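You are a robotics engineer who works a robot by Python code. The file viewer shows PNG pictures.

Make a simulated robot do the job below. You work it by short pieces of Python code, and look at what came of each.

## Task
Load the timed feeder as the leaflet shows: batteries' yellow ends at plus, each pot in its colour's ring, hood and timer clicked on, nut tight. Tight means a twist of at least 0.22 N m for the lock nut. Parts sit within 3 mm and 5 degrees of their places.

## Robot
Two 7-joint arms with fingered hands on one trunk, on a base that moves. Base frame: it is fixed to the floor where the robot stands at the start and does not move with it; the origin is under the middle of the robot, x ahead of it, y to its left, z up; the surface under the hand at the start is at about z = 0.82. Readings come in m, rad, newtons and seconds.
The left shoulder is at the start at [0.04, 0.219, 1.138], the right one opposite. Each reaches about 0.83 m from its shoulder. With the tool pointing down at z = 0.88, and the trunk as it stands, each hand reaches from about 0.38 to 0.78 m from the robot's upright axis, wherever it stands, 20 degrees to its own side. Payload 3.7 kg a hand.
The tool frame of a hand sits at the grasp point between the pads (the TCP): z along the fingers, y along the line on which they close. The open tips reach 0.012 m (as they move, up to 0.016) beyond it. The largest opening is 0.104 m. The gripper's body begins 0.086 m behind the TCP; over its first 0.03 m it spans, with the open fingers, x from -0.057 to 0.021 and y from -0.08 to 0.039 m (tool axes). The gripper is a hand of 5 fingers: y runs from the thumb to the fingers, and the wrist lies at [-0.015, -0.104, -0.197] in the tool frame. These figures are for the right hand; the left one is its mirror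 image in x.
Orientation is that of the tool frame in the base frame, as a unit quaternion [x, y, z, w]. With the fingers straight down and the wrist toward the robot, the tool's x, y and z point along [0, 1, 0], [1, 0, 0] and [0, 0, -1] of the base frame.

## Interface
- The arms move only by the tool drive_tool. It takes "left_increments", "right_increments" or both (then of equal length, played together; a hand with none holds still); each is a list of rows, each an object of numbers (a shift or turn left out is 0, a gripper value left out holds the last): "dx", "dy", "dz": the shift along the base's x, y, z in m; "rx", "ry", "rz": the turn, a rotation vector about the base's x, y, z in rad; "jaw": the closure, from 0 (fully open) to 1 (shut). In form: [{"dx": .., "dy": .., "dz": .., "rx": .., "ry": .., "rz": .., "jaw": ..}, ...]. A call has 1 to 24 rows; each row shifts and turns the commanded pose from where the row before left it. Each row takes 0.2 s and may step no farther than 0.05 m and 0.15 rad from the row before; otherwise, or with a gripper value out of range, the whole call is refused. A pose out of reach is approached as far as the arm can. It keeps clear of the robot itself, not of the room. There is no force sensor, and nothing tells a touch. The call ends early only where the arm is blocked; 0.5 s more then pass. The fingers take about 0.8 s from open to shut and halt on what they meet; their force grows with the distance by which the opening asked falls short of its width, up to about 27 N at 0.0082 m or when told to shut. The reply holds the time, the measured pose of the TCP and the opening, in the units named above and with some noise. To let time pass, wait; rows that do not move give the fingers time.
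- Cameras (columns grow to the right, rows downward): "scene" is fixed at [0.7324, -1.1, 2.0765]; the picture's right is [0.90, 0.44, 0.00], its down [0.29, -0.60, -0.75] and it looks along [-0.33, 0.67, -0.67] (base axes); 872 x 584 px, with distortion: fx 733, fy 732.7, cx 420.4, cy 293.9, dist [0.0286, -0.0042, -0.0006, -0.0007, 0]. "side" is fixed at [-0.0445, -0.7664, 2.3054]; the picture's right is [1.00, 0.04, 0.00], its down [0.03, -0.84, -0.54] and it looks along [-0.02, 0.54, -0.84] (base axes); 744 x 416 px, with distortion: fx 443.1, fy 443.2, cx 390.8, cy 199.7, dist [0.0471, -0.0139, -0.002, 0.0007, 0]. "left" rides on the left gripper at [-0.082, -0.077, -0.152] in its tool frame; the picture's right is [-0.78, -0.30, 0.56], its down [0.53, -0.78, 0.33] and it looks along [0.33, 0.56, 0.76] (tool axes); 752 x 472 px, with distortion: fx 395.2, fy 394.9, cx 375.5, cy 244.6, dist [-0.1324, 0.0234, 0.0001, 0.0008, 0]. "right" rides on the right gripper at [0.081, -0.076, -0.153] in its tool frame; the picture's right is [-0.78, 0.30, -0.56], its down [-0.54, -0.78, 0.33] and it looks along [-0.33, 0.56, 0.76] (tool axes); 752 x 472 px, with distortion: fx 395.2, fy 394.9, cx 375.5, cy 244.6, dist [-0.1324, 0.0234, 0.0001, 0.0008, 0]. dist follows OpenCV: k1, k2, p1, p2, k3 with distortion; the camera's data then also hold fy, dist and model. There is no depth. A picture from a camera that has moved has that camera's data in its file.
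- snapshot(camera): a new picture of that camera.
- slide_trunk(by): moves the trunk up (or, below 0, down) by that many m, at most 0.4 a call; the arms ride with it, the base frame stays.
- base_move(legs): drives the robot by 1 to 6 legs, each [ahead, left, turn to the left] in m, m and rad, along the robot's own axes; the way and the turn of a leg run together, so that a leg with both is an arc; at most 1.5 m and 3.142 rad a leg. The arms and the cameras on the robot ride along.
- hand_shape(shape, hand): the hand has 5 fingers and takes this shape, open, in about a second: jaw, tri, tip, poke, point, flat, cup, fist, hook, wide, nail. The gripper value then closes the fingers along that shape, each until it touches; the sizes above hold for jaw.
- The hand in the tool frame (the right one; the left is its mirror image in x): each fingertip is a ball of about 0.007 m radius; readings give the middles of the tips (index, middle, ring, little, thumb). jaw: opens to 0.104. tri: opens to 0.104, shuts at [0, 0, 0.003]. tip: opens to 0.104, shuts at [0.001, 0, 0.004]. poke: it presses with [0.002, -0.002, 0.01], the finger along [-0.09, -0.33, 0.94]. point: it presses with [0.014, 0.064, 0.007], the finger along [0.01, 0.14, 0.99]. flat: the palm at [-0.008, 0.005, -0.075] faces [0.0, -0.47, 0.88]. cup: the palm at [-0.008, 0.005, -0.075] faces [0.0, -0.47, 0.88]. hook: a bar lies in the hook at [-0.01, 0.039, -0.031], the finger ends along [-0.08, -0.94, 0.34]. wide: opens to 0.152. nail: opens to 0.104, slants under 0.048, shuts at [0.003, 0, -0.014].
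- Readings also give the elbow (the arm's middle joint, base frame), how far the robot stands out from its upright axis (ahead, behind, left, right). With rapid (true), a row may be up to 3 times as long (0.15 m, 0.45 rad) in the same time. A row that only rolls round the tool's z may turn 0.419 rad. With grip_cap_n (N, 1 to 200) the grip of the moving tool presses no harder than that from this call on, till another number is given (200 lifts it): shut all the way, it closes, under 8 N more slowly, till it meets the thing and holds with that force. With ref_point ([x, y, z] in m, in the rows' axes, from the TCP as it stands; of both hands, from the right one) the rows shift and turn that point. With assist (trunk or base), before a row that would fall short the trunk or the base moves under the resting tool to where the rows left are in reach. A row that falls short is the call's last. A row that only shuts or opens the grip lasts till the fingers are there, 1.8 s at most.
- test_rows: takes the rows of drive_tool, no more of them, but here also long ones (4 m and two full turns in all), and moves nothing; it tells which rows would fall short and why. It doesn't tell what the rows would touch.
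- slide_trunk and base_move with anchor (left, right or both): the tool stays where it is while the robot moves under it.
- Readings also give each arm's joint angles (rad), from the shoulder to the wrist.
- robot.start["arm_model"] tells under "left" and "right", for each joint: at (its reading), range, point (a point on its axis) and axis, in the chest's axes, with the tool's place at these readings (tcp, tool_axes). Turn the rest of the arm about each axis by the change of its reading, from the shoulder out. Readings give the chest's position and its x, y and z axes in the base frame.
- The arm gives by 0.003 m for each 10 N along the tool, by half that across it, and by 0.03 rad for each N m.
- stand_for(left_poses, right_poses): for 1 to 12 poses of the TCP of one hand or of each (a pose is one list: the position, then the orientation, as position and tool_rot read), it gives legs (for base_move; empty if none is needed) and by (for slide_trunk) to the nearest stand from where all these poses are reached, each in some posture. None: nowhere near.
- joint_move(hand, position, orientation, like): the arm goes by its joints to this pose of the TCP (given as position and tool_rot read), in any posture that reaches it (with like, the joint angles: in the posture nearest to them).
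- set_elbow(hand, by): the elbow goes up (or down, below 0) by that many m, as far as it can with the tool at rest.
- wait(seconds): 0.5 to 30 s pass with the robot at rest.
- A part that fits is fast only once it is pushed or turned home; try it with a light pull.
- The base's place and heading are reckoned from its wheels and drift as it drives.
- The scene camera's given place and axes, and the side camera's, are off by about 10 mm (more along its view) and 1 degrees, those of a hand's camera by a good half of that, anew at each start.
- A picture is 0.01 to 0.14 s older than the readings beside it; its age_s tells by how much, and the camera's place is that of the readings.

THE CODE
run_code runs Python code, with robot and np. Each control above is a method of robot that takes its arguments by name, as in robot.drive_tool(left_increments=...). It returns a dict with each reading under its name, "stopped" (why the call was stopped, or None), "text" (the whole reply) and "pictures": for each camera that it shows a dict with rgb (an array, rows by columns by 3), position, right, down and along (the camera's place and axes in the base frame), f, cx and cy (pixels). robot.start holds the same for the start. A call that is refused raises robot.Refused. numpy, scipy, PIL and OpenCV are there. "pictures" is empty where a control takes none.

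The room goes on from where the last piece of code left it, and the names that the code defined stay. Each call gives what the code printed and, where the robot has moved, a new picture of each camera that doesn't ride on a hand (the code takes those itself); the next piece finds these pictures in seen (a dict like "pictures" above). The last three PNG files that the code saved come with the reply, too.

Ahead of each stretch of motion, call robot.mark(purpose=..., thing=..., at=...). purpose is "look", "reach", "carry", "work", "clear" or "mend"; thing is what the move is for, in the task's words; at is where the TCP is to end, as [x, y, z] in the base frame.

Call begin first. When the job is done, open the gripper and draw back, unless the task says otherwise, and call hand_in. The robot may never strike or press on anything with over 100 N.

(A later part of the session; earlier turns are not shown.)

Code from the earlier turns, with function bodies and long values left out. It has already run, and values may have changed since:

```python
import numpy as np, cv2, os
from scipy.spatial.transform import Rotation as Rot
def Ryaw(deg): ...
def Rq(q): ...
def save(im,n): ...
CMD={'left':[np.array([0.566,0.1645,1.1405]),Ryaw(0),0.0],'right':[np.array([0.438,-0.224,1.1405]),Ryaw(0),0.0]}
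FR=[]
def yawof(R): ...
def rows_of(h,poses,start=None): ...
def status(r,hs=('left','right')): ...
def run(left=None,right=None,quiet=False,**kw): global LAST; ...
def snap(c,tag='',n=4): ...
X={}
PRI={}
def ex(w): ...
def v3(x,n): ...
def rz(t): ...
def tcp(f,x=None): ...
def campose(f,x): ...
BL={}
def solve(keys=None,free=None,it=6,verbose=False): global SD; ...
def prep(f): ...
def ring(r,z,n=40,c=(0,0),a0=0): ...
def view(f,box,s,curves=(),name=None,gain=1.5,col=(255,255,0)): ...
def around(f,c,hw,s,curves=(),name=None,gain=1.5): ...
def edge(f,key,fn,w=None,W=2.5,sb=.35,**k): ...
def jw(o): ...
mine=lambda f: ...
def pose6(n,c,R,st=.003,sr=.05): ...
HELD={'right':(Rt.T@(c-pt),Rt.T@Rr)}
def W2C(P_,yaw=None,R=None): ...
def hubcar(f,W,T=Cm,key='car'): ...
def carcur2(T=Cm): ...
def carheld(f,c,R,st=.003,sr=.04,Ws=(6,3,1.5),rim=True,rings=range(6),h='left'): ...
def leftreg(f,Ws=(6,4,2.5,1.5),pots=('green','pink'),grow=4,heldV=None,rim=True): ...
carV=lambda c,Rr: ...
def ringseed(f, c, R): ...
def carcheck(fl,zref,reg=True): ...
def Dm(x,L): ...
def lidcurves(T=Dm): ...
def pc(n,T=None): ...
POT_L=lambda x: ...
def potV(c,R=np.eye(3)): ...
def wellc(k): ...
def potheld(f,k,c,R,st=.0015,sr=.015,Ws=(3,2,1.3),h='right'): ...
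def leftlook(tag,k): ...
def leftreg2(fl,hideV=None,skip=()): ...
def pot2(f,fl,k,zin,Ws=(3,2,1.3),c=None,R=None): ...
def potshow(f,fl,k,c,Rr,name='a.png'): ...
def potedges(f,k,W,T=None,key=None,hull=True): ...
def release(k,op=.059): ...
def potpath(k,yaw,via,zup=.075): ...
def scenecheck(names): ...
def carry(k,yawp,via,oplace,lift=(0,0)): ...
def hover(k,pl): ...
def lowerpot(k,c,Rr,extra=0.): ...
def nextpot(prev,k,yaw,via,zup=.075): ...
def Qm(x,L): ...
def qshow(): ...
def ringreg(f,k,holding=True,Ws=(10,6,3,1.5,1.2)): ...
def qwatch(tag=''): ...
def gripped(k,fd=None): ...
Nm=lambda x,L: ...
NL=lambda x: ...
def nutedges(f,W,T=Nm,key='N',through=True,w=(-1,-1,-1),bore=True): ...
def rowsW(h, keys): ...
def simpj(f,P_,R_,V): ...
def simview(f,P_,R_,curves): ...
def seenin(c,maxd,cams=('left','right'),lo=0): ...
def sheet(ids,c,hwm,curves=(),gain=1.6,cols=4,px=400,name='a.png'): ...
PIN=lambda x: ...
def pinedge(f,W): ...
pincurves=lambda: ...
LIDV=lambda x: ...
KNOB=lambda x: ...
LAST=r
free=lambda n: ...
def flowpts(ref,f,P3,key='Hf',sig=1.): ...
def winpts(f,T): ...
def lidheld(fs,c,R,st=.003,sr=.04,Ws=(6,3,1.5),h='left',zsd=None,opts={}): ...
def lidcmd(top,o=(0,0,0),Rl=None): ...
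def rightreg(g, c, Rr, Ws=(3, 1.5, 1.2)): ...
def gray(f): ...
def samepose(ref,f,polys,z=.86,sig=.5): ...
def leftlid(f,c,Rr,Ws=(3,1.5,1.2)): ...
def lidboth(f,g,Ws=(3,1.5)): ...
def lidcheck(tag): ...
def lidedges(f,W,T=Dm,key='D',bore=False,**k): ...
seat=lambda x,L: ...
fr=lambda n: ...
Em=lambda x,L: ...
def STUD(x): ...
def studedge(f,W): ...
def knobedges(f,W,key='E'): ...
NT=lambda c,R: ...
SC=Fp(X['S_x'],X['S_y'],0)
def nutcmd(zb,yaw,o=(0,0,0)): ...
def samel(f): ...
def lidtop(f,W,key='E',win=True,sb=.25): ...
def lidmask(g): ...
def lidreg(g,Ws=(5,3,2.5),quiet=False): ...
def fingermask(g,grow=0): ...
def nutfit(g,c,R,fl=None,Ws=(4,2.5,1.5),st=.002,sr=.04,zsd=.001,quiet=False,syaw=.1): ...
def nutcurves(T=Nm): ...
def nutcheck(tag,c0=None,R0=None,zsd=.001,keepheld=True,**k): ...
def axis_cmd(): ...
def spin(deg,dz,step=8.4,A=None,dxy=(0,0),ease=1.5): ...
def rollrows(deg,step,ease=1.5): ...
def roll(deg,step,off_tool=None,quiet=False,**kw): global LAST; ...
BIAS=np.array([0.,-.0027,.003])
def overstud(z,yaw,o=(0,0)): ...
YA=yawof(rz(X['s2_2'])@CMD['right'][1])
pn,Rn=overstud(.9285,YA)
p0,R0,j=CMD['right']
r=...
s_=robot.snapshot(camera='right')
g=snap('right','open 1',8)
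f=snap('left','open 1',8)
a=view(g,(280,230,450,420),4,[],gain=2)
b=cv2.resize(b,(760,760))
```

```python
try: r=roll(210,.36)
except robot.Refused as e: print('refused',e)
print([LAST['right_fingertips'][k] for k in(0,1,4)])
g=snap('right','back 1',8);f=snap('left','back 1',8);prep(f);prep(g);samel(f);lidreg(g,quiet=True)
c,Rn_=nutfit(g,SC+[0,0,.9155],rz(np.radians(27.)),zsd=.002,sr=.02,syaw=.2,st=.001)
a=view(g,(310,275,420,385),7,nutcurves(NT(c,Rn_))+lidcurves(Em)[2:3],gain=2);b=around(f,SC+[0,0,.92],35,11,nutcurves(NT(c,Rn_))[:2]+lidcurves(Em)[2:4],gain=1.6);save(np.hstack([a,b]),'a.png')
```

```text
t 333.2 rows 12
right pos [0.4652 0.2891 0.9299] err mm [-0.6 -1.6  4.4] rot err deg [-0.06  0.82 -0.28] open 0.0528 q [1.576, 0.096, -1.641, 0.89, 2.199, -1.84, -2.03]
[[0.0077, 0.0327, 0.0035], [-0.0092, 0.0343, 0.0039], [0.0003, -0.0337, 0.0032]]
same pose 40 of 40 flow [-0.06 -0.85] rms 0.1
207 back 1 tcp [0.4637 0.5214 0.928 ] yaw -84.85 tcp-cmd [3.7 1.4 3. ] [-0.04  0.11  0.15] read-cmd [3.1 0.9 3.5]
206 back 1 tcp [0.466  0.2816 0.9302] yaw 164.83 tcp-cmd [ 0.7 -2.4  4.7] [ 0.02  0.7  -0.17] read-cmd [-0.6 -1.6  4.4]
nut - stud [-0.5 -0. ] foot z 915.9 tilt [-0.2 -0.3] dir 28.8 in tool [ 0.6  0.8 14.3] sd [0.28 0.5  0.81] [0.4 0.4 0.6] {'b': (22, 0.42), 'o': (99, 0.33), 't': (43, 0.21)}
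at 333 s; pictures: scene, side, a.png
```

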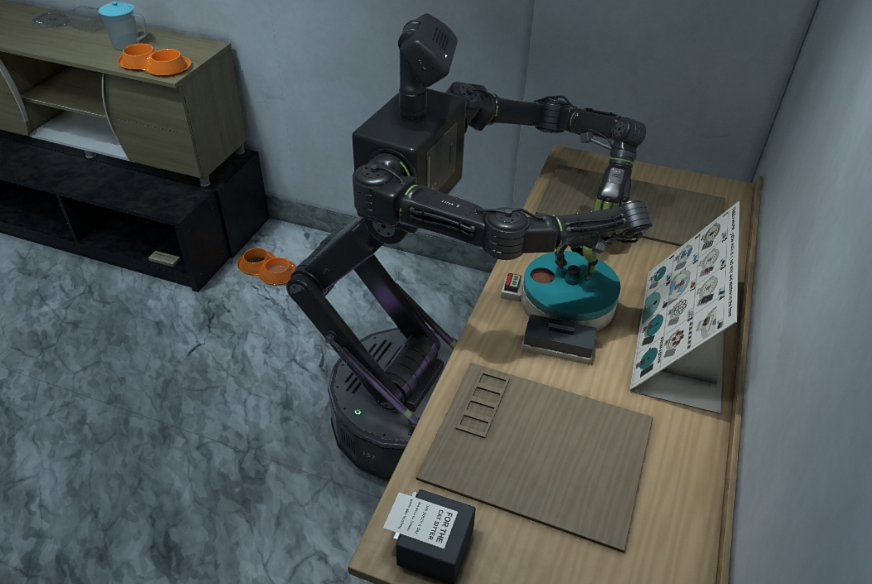

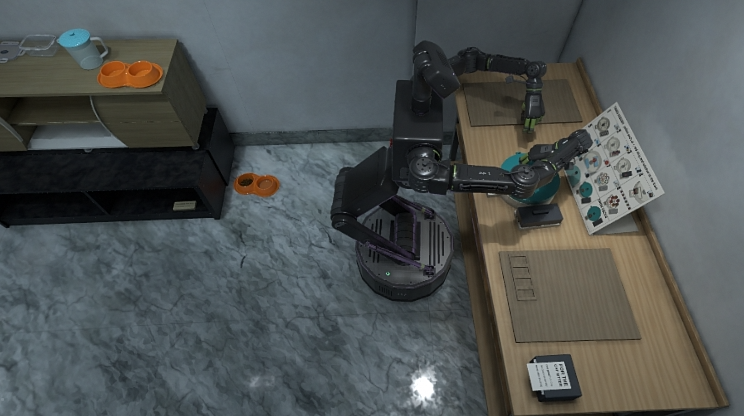

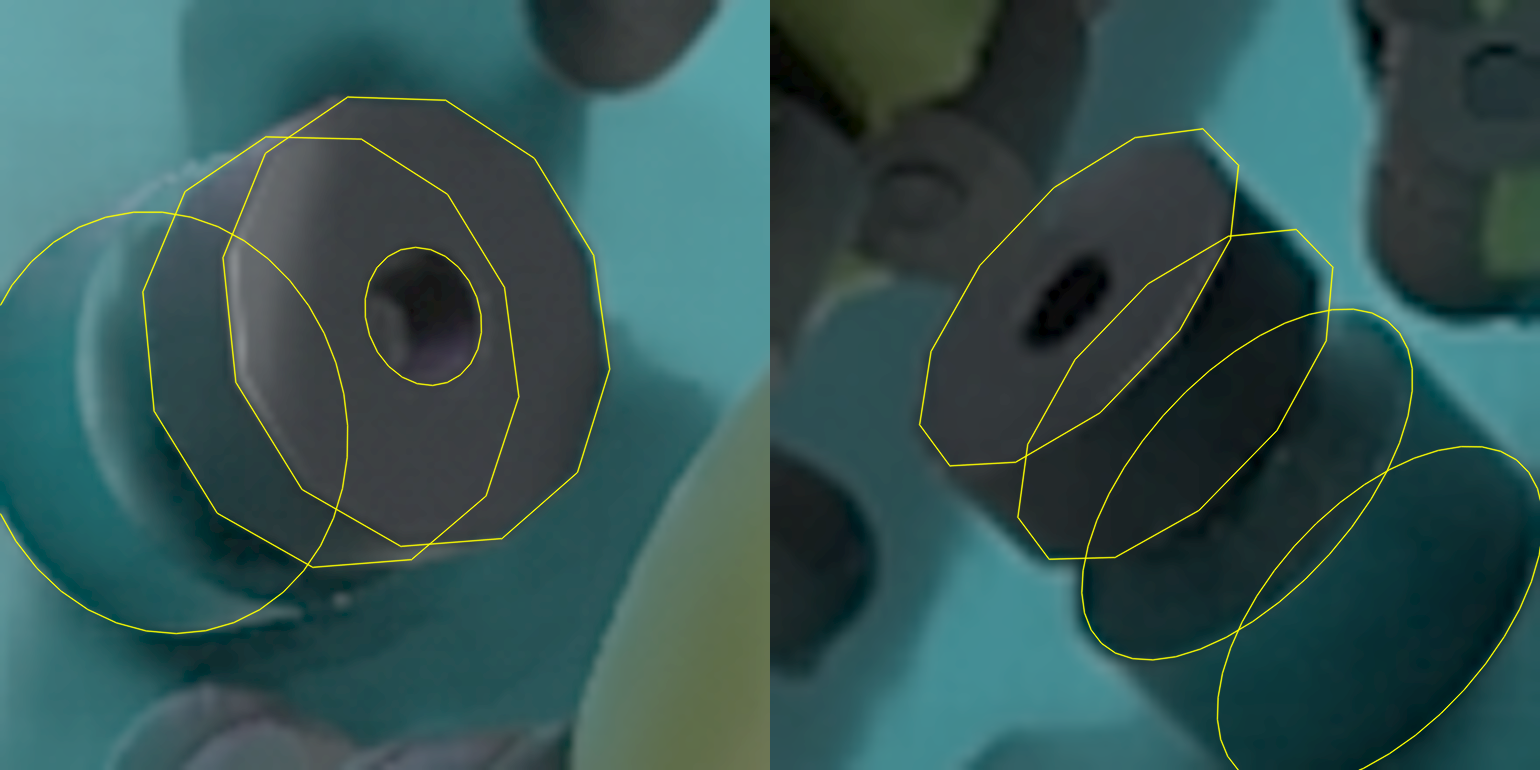

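```python
NZ=[]
def nutz(g,f,z0,th0=None):
    out=[];n=f"Hn{g['id']}"
    th0=th0 if th0 is not None else 28.8
    best=None
    for th in ([th0] if th0 is not None and th0>=0 else range(0,30,5)):
        c,R=nutfit(g,SC+[0,0,z0],rz(np.radians(th)),zsd=.003,sr=.003,syaw=.15,st=.0001,quiet=True,Ws=(4,2.5,1.5))
        cost=np.mean(np.concatenate([BL[k][0](X) for k in mine(g) if str(k[1]).startswith(n)])**2)/len(np.concatenate([BL[k][0](X) for k in mine(g) if str(k[1]).startswith(n)]))
        if best is None or cost<best[0]: best=(cost,c,R)
    _,c,R=best
    m=f"Hm{f['id']}";T=pose6(m,c,R,.0002,.002);PRI[m+'_p2']=(c[2],.003);f.pop('mask',None)
    for W in (3,2,1.5):
        edge(f,m+'b',lambda x:T(x,ring(x['N_br'],x['N_h'],24)),(-1,-1,-1),W,closed=True,step=1,minG=2,sb=.4,sig=.5)
        R_,C_=campose(f,X)
        edge(f,m+'t',lambda x:T(x,ring(x['N_r']-.0003,x['N_h'],12)),(1,1,1),W,closed=True,step=1.2,minG=2.5,sb=.4,sig=.6,keep=lambda P3,p:((P3-c)[:,:2]@(C_-c)[:2])/np.linalg.norm((C_-c)[:2])>.007)
        solve([k for k in mine(f) if str(k[1]).startswith(m)],lambda q:q.startswith(m+'_'),4)
    c2=v3(X,m+'_p');th=np.degrees(np.arctan2(R[1,0],R[0,0]))%30
    print('foot z right %.2f left %.2f dir %.1f'%(c[2]*1e3,c2[2]*1e3,th),{k[1][-1]:(len(BL[k][0](X)),round(float(np.sqrt(np.mean(BL[k][0](X)**2))),2)) for k in mine(f)+mine(g) if str(k[1])[:2] in('Hm','Hn')})
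    c=SC+[0,0,(c[2]+c2[2])/2];NZ.append((TURNED,c[2]))
    a=view(g,(310,275,420,385),7,nutcurves(NT(c,R)),gain=2);b=around(f,SC+[0,0,.92],35,11,[],gain=1.8);save(np.hstack([a,b]),'a.png')
    return c,th
TURNED=180
c,th=nutz(g,f,.9152)
def regrip(g,c,th,cap,o=(0,-.001,.013)):
    pt,Rt=tcp(g);y=yawof(Rt);dy=((th+15-y)+15)%30-15
    Rg_=rz(np.radians(dy))@Rt;target=c-Rg_@np.array(o)
    p0,R0,j=CMD['right'];d=rz(X['s2_2']).T@(target-pt);Rn=rz(np.radians(dy))@R0;print('shift',np.round(d*1e3,1),'turn',round(dy,1))
    run(right=[(p0+d,Rn,jw(.040))],quiet=True,grip_cap_n=cap) if False else None
    rows=rows_of('right',[(p0+d,Rn,j)])+[{'jaw':1.0}]
    global LAST
    r=robot.drive_tool(right_increments=rows,grip_cap_n=cap);LAST=r;CMD['right']=[p0+d,Rn,1.0];status(r,['right']);print([r['right_fingertips'][k] for k in(0,1,4)])
    HELD['right']=(np.array(o),Rg_.T@rz(np.radians(th)));return r
robot.mark(purpose='work',thing='lock nut',at=[float(v) for v in CMD['right'][0]-[0,0,.002]])
r=regrip(g,c,th,10)
```

```text
foot z right 916.14 left 915.99 dir 28.8 {'b': (22, 0.43), 't': (44, 0.25), 'o': (99, 0.34)}
shift [-1.5 -0.1 -1.1] turn -1.0
right pos [0.465  0.2897 0.9287] err mm [ 0.6 -0.9  4.3] rot err deg [-0.3   0.21 -0.41] open 0.0246 q [1.576, 0.112, -1.641, 0.923, 2.194, -1.817, -2.0]
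[[0.0088, 0.0172, 0.0034], [-0.0078, 0.0186, 0.0039], [0.0002, -0.0207, 0.0035]]
at 335 s; pictures: scene, side, a.png
```

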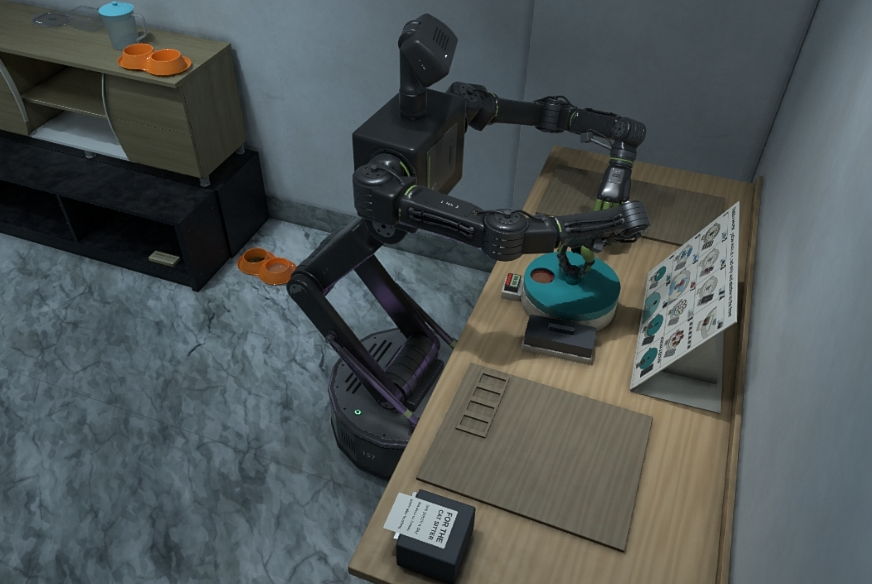

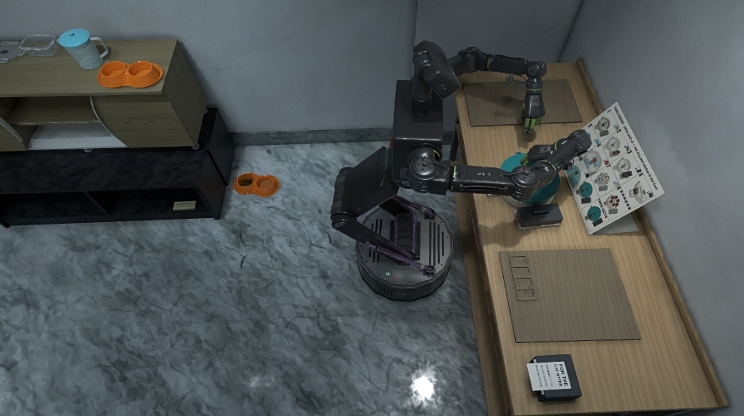

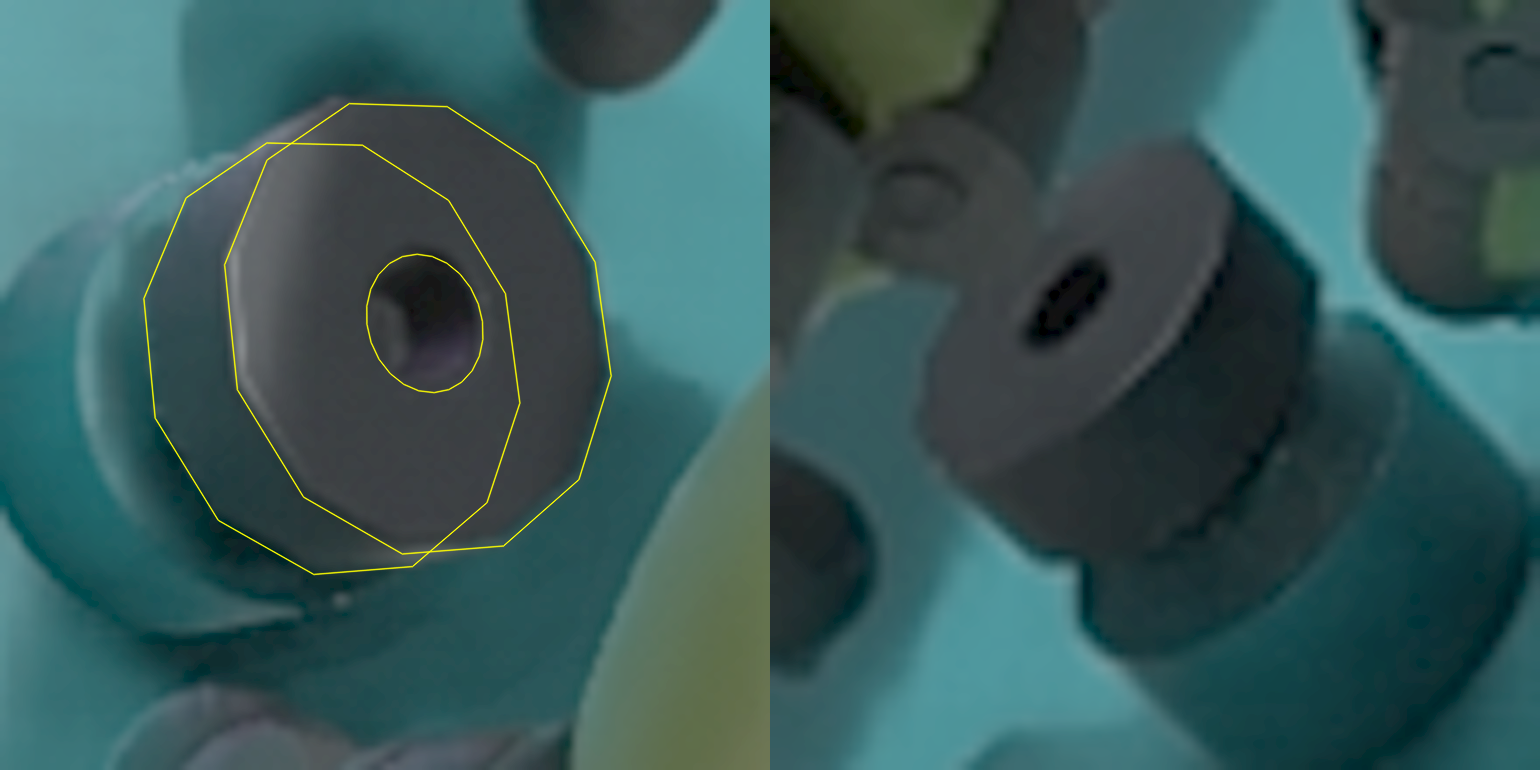

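```python
def roll(deg,step,off_tool=None,quiet=False,d0=None,d1=None,pre=(),post=(),**kw):
    global LAST
    p0,R0,j=CMD['right'];inc=rollrows(deg,step);ax=-R0[:,2]
    rows=[dict(rx=float(ax[0]*a),ry=float(ax[1]*a),rz=float(ax[2]*a)) for a in inc];d=np.zeros(3)
    for dd,k in((d0,0),(d1,-1)):
        if dd is not None and abs(inc[k])<=.15: rows[k].update(dx=float(dd[0]),dy=float(dd[1]),dz=float(dd[2]));d+=dd
    ref=np.zeros(3) if off_tool is None else R0@np.array(off_tool)
    if off_tool is not None: kw['ref_point']=[float(v) for v in ref]
    rows=list(pre)+rows+list(post)
    r=robot.drive_tool(right_increments=rows,**kw);LAST=r
    for q in rows: j=q.get('jaw',j)
    D=ex(ax*np.radians(deg));CMD['right']=[p0+d+ref-D@ref,D@R0,j]
    if not quiet: print('t',r['t'],'rows',len(rows));status(r,['right']);print([r['right_fingertips'][k] for k in(0,1,4)])
    if r['stopped']: print(r['text'])
    return r
try: r=roll(-210,.26,(0,-.001,0),d0=np.array([0,0,-.001]))
except robot.Refused as e:
    print('refused',e);r=roll(-210,.26,None,d0=np.array([0,0,-.001]))
TURNED+=210
g,f,c,Rn_=nutcheck('turn 390',keepheld=False)
```

```text
t 338.8 rows 16
right pos [0.4657 0.288  0.9291] err mm [-0.3 -1.7  5.7] rot err deg [ 0.15 -0.68 -0.35] open 0.0219 q [1.862, 0.112, -1.934, 1.717, 1.346, -1.667, 2.372]
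[[0.0088, 0.0172, 0.0034], [-0.0093, 0.016, 0.0036], [0.0002, -0.0207, 0.0035]]
same pose 40 of 40 flow [-0.11 -0.89] rms 0.11
209 turn 390 tcp [0.4636 0.5215 0.9278] yaw -84.86 tcp-cmd [3.6 1.5 2.8] [-0.08  0.12  0.14] read-cmd [3.3 1.3 3.2]
208 turn 390 tcp [0.4657 0.2806 0.9277] yaw -46.36 tcp-cmd [ 0.2 -2.3  4.3] [ 0.24 -0.72 -0.34] read-cmd [-0.3 -1.7  5.7]
nut - stud [ 0.3 -0.3] foot z 914.7 tilt [-0.9 -1.5] dir 29.8 in tool [ 0.  -0.4 13. ] sd [0.33 0.72 0.91] [1.3 1.5 1.5] {'b': (3, 0.15), 'o': (29, 0.12)}
at 339 s; pictures: scene, side, a.png
```

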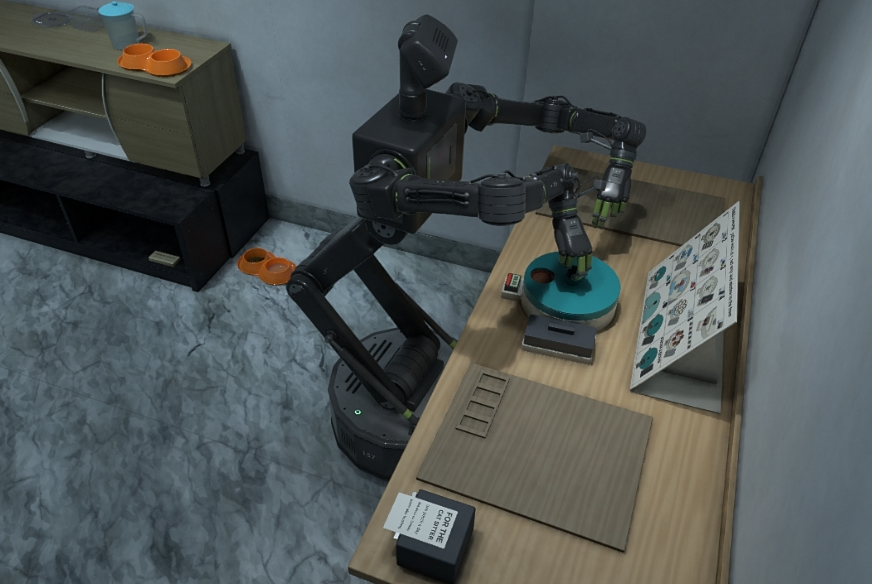

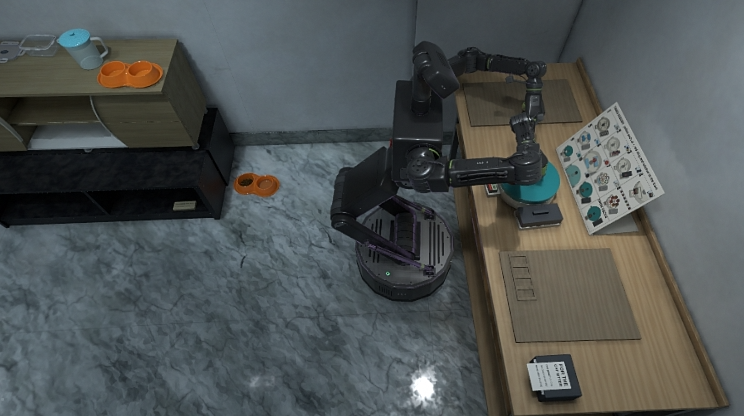

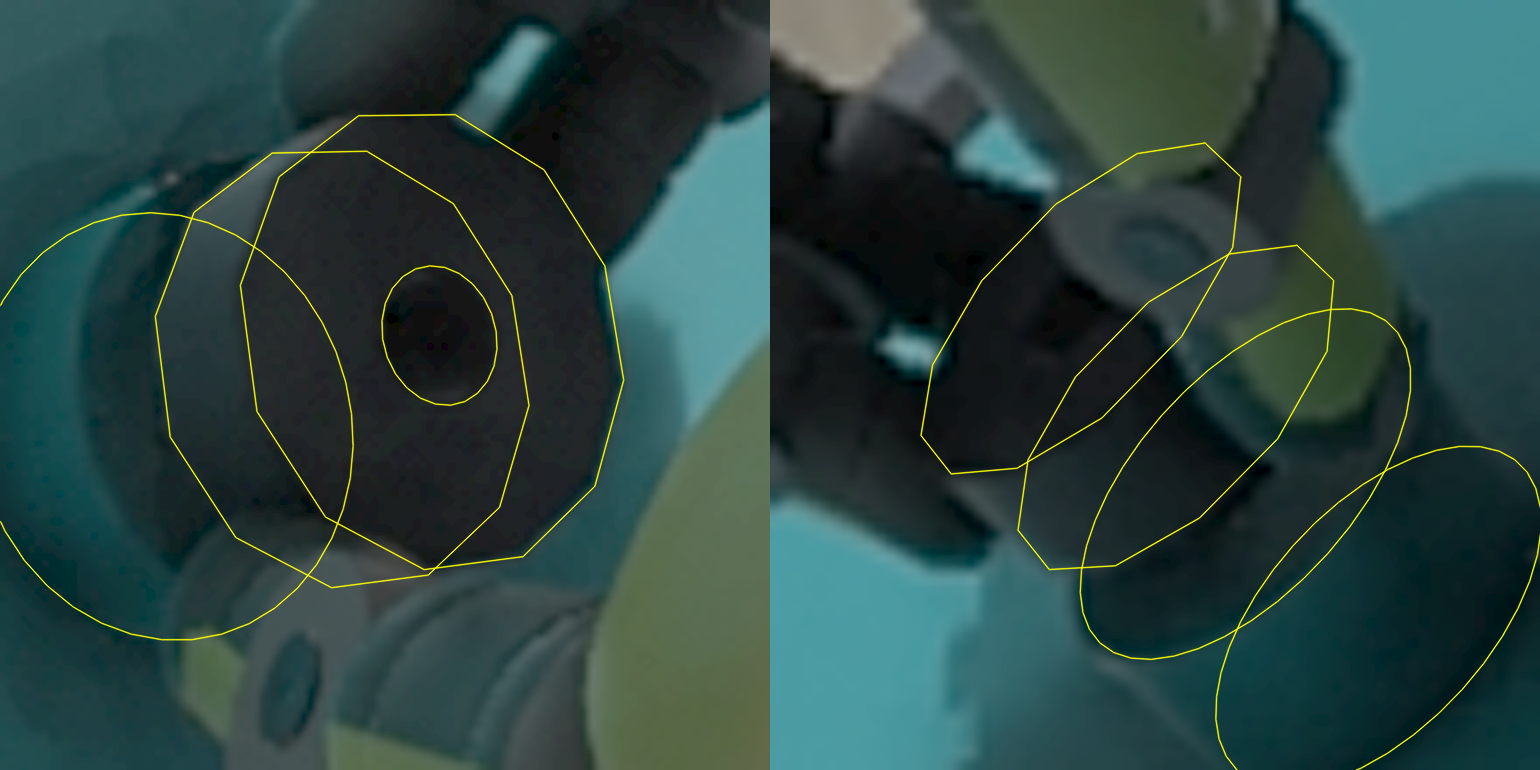

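```python
def back(deg=210,z0=None,th0=None):
    global g,f,c,th
    r=roll(deg,.36,(0,-.001,0),pre=[{'jaw':jw(.050)}],quiet=True);status(r,['right']);print('t',r['t'])
    g=snap('right',f'back {TURNED}',8);f=snap('left',f'back {TURNED}',8);prep(f);prep(g);samel(f);lidreg(g,quiet=True)
    c,th=nutz(g,f,NZ[-1][1]-.0008 if z0 is None else z0,th if th0 is None else th0)
robot.mark(purpose='work',thing='lock nut',at=[float(v) for v in CMD['right'][0]])
back()
```

```text
right pos [0.4639 0.2891 0.9275] err mm [-0.5 -1.5  4.1] rot err deg [-0.57  0.57 -0.16] open 0.0503 q [1.573, 0.106, -1.632, 0.915, 2.19, -1.829, -1.997]
t 343.1
same pose 40 of 40 flow [-0.18 -0.57] rms 0.09
211 back 390 tcp [0.4636 0.5211 0.9282] yaw -84.86 tcp-cmd [3.6 1.1 3.2] [-0.02  0.11  0.14] read-cmd [3.2 0.9 3.4]
210 back 390 tcp [0.464  0.2809 0.9281] yaw 163.84 tcp-cmd [ 0.1 -3.   4.7] [-0.54  0.47 -0.14] read-cmd [-0.5 -1.5  4.1]
foot z right 915.48 left 915.28 dir 29.8 {'b': (26, 0.29), 't': (45, 0.25), 'o': (79, 0.27)}
at 343 s; pictures: scene, side, a.png
```

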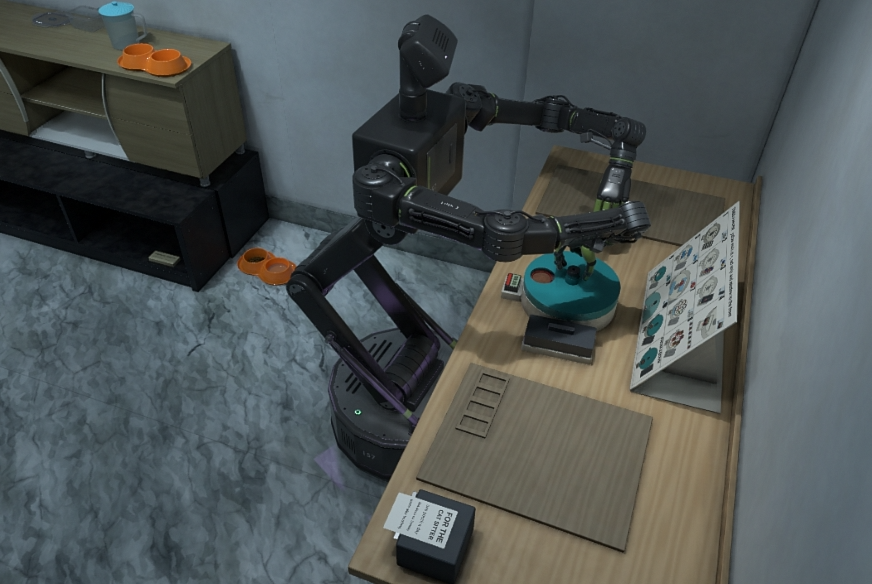

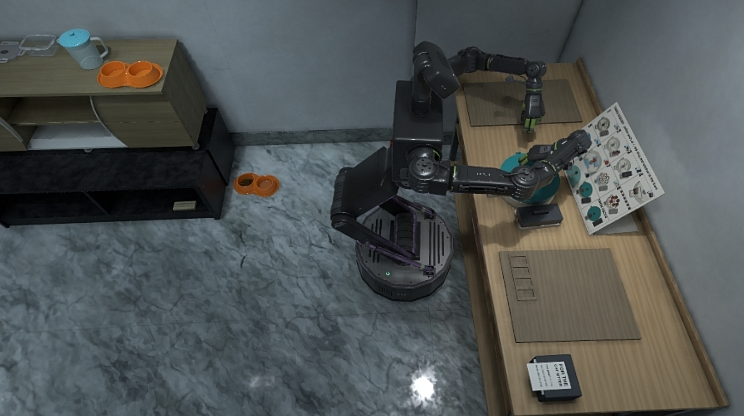

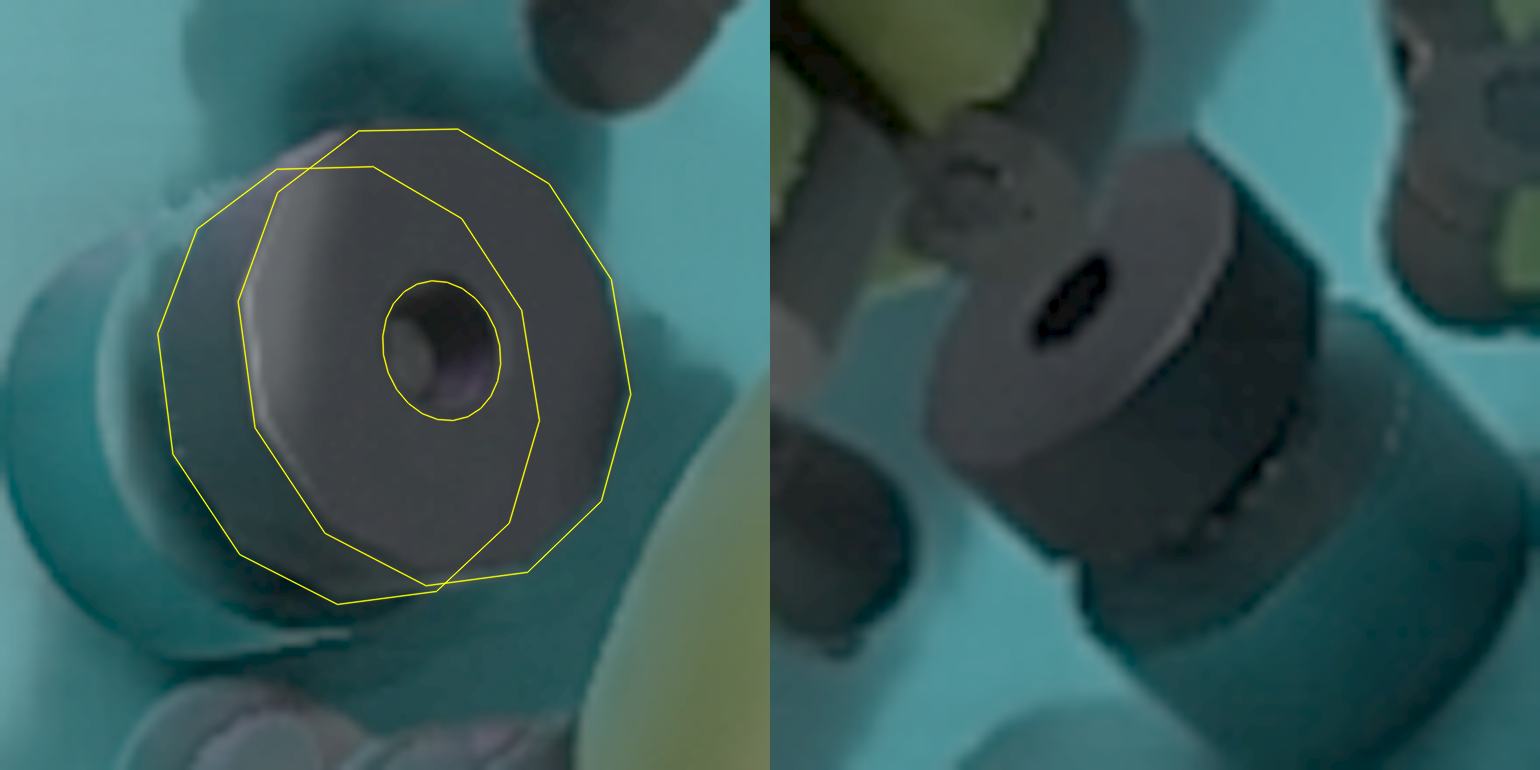

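```python
def stroke(deg=210,cap=10,step=.27,o=(0,-.001,.013),dz=-.0007):
    global TURNED
    pt,Rt=tcp(g);y=yawof(Rt);dy=((th+15-y)+15)%30-15
    Rg_=rz(np.radians(dy))@Rt;d=rz(X['s2_2']).T@(c-Rg_@np.array(o)-pt);p0,R0,j=CMD['right'];print('shift',np.round(d*1e3,1),'turn',round(dy,1))
    pre=[{'jaw':1.0}]
    if np.linalg.norm(d)>.0012 or abs(dy)>3:
        pre=[dict(dx=float(d[0]),dy=float(d[1]),dz=float(d[2]),rz=float(np.radians(dy)),jaw=1.0)]+pre;CMD['right']=[p0+d,rz(np.radians(dy))@R0,j]
    else: Rg_=Rt
    HELD['right']=(np.array(o),Rg_.T@rz(np.radians(th)))
    robot.mark(purpose='work',thing='lock nut',at=[float(v) for v in CMD['right'][0]+[0,0,dz]])
    r=roll(-deg,step,(o[0],o[1],0),d0=np.array([0,0,dz]),pre=pre,grip_cap_n=cap);TURNED+=deg;return r
r=stroke()
g,f,c,Rn_=nutcheck(f'turn {TURNED}',keepheld=False);a1=view(g,(290,250,440,400),5,[],gain=2.2)
ok=abs(np.degrees(Rot.from_matrix(Rq(r['right_tool_rot'])@CMD['right'][1].T).as_rotvec()[2])+.35)<.35 and abs(r['right_fingertips'][4][0])<.002
print(ok)
if ok: back()
save(a1,'b.png')
```

```text
shift [0.5 0.7 0.3] turn 1.0
t 347.9 rows 17
right pos [0.4654 0.288  0.9264] err mm [-0.6 -1.7  3.7] rot err deg [ 0.02 -0.36 -0.61] open 0.0244 q [1.843, 0.113, -1.923, 1.712, 1.335, -1.681, 2.368]
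[[0.0103, 0.0175, 0.0042], [-0.0085, 0.0179, 0.0034], [0.0018, -0.0219, 0.0027]]
same pose 40 of 40 flow [ 0.11 -0.59] rms 0.09
213 turn 600 tcp [0.4637 0.5212 0.9281] yaw -84.85 tcp-cmd [3.7 1.2 3.1] [-0.06  0.1   0.15] read-cmd [3.1 1.  3.5]
212 turn 600 tcp [0.4653 0.2805 0.9269] yaw -46.57 tcp-cmd [-0.3 -2.4  4.2] [ 0.13 -0.43 -0.55] read-cmd [-0.6 -1.6  3.7]
nut - stud [-0.2 -0.5] foot z 913.9 tilt [ 1.2 -1.2] dir 28.8 in tool [-0.  -0.2 13. ] sd [0.28 0.71 0.9 ] [1.2 1.2 1.4] {'b': (9, 0.23), 'o': (35, 0.28)}
True
right pos [0.4631 0.2886 0.9272] err mm [-1.3 -2.   4.5] rot err deg [-0.25  0.53 -0.25] open 0.0507 q [1.571, 0.11, -1.628, 0.918, 2.189, -1.829, -1.998]
t 352.0
same pose 40 of 40 flow [ 0.13 -0.55] rms 0.09
215 back 600 tcp [0.4634 0.521  0.9282] yaw -84.80 tcp-cmd [3.4 1.  3.2] [-0.02  0.08  0.2 ] read-cmd [ 2.6 -0.4  3.8]
214 back 600 tcp [0.4637 0.2806 0.9268] yaw 163.80 tcp-cmd [-0.2 -3.3  4.1] [-0.27  0.45 -0.18] read-cmd [-1.3 -2.   4.5]
foot z right 914.93 left 914.46 dir 0.1 {'b': (20, 0.29), 't': (44, 0.23), 'o': (87, 0.36)}
at 352 s; pictures: scene, side, a.png, b.png
```

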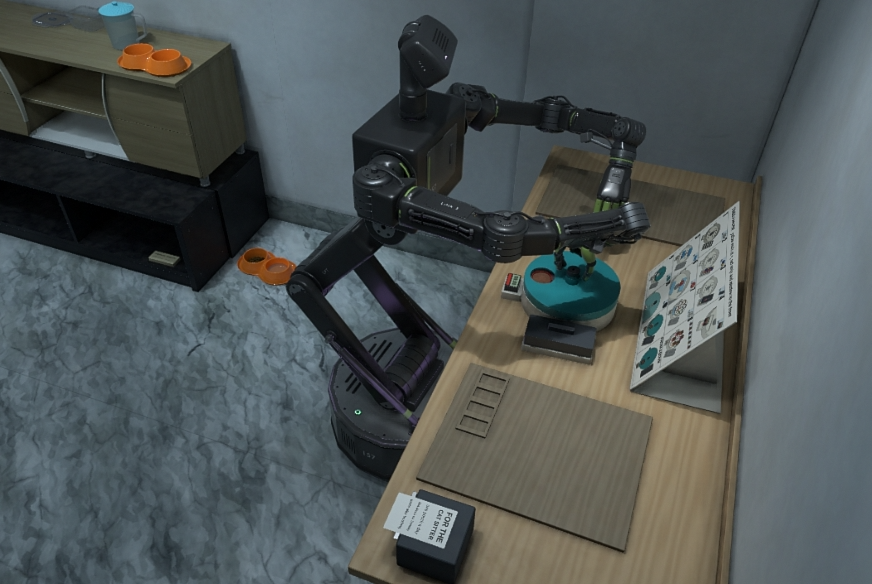

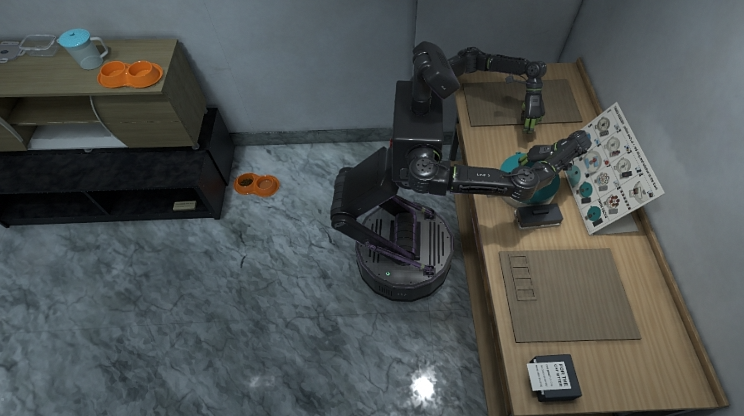

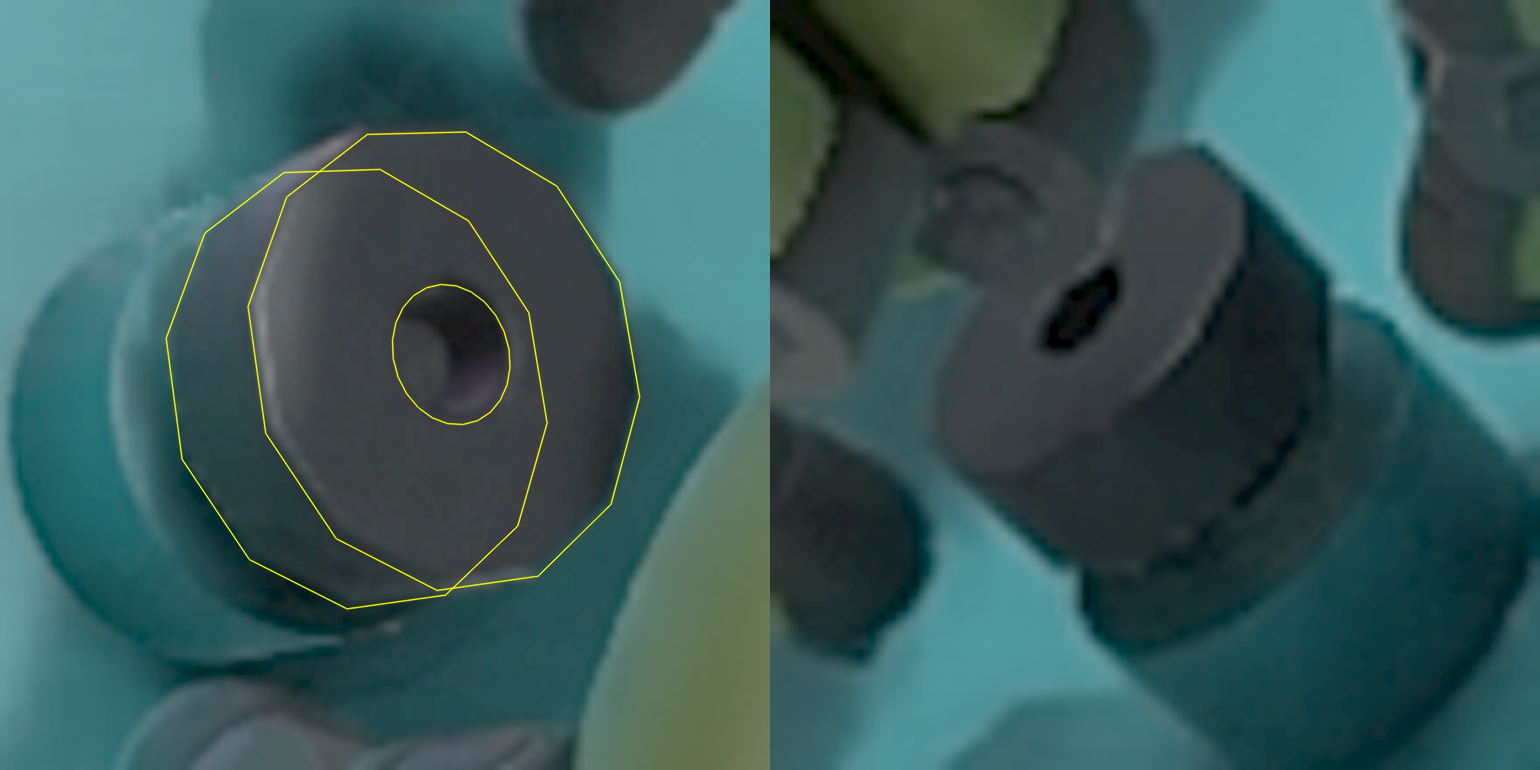

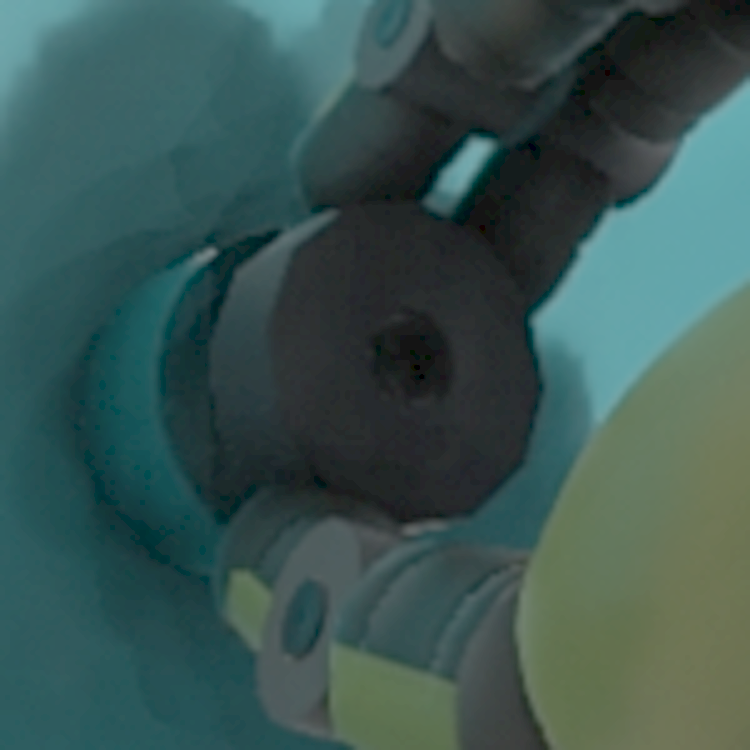

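```python
def cycle(**k):
    global g,f,c,Rn_
    r=stroke(**k)
    g,f,c,Rn_=nutcheck(f'turn {TURNED}',keepheld=False);a1=view(g,(290,250,440,400),5,[],gain=2.2)
    e=np.degrees(Rot.from_matrix(Rq(r['right_tool_rot'])@CMD['right'][1].T).as_rotvec()[2]);ft=r['right_fingertips']
    tw=(ft[0][0]+ft[1][0])/2-ft[4][0]
    ok=abs(e+.45)<.35 and abs(tw)<.002;print('yaw err',round(e,2),'finger twist mm',round(tw*1e3,1),ok)
    if ok: back()
    save(a1,'b.png');return ok
cycle()
```

```text
shift [0.8 1.  0.9] turn 1.3
t 356.1 rows 18
right pos [0.4655 0.289  0.9261] err mm [-1.4 -1.7  3.2] rot err deg [-0.08 -0.41 -0.04] open 0.0266 q [1.826, 0.126, -1.902, 1.717, 1.304, -1.688, 2.337]
[[0.0084, 0.0173, 0.0044], [-0.0093, 0.0164, 0.0033], [-0.0014, -0.0222, 0.0016]]
same pose 40 of 40 flow [-0.22 -0.64] rms 0.09
217 turn 810 tcp [0.4631 0.521  0.9279] yaw -84.79 tcp-cmd [3.1 1.  2.9] [-0.05  0.08  0.21] read-cmd [ 2.2 -0.1  3.7]
216 turn 810 tcp [0.4659 0.2803 0.926 ] yaw -44.75 tcp-cmd [-0.5 -3.6  3. ] [ 0.11 -0.51 -0.05] read-cmd [-1.4 -1.7  3.2]
nut - stud [-0.6 -0.8] foot z 913.2 tilt [ 3.8 -0.2] dir 3.3 in tool [-0.8 -1.  12.8] sd [0.27 0.74 0.92] [1.9 1.1 1.6] {'o': (33, 0.49)}
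yaw err -0.04 finger twist mm 1.0 False
at 356 s; pictures: scene, side, a.png, b.png
```

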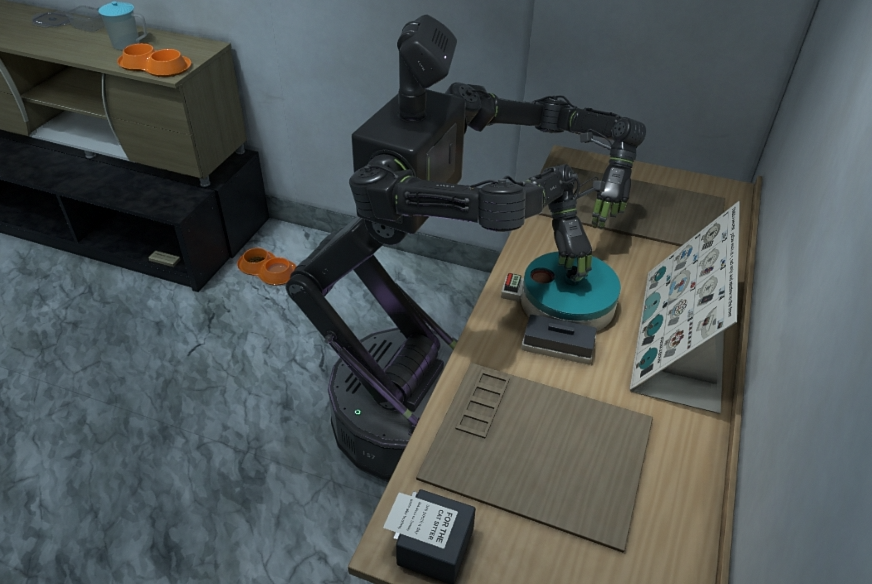

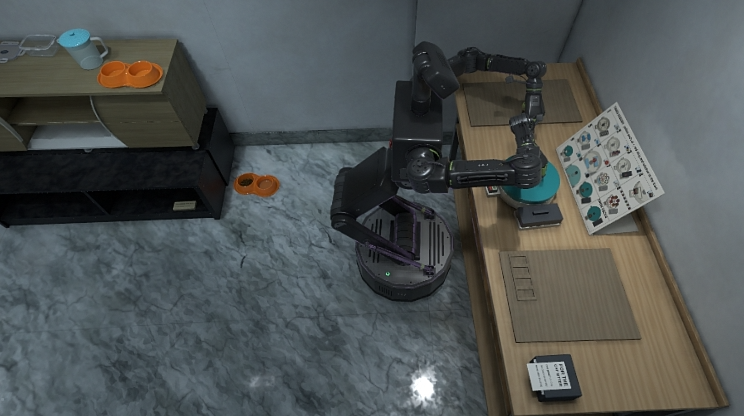

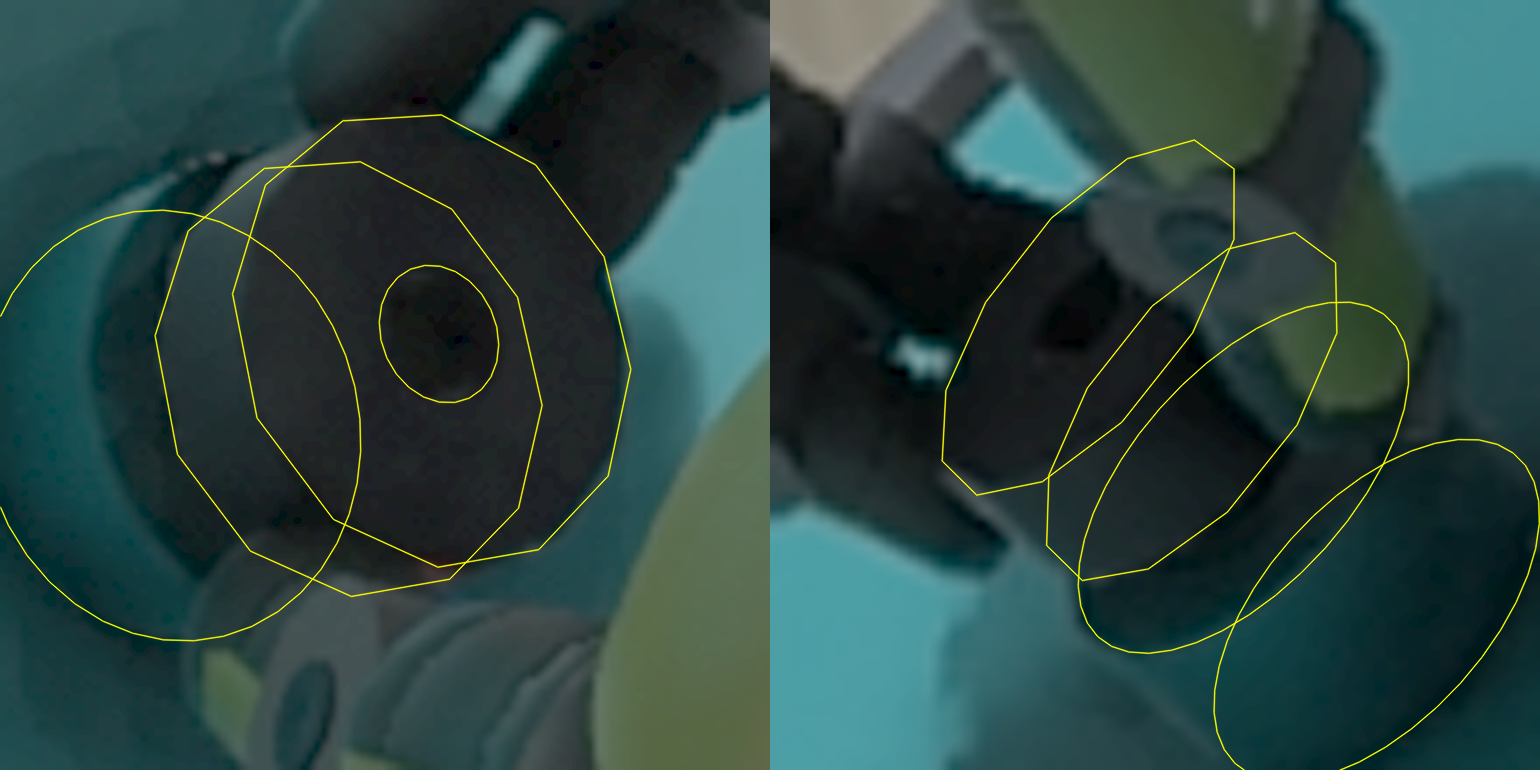

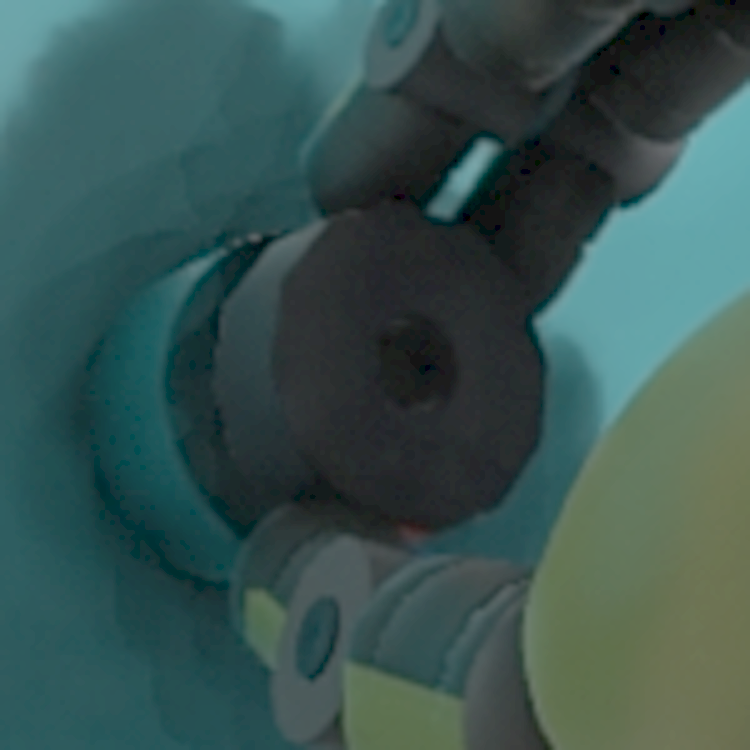

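```python
g=snap('right','turn 810 b',24);f=snap('left','turn 810 b',24);prep(f);prep(g);samel(f);lidreg(g,quiet=True)
n=f"Hn{g['id']}"
for t0 in range(0,30,5):
    cc,RR=nutfit(g,SC+[0,0,.914],rz(np.radians(t0)),zsd=.002,sr=.003,syaw=.1,st=.0006,quiet=True,Ws=(3,2,1.5))
    print(t0,round(np.degrees(np.arctan2(RR[1,0],RR[0,0]))%30,1),np.round((cc-SC)*1e3,2),{k[1][-1]:(len(BL[k][0](X)),round(float(np.sqrt(np.mean(BL[k][0](X)**2))),2)) for k in mine(g) if str(k[1]).startswith(n)})
ims=[view(q,(305,265,425,385),5,[],gain=2.8) for q in(FR[208],FR[212],g)];save(np.hstack(ims),'a.png')
ims=[around(q,SC+[0,0,.92],30,10,[],gain=2.5) for q in(FR[209],FR[213],f)];save(np.hstack(ims),'b.png')
```

```text
same pose 40 of 40 flow [-0.22 -0.64] rms 0.09
219 turn 810 b tcp [0.4631 0.521  0.9279] yaw -84.79 tcp-cmd [3.1 1.  2.9] [-0.05  0.08  0.21] read-cmd [ 2.2 -0.1  3.7]
218 turn 810 b tcp [0.4659 0.2803 0.926 ] yaw -44.75 tcp-cmd [-0.5 -3.6  3.1] [ 0.12 -0.5  -0.05] read-cmd [-1.4 -1.7  3.2]
0 22.3 [  0.21  -0.12 914.57] {'o': (35, 0.47)}
5 13.5 [  0.19  -0.03 914.4 ] {'o': (35, 0.2)}
10 14.2 [  0.21  -0.01 914.41] {'o': (35, 0.18)}
15 14.5 [  0.21  -0.01 914.42] {'o': (35, 0.17)}
20 14.9 [  0.2   -0.05 914.39] {'o': (35, 0.17)}
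25 16.8 [  0.18  -0.08 914.42] {'o': (35, 0.23)}
at 356 s; pictures: a.png, b.png
```

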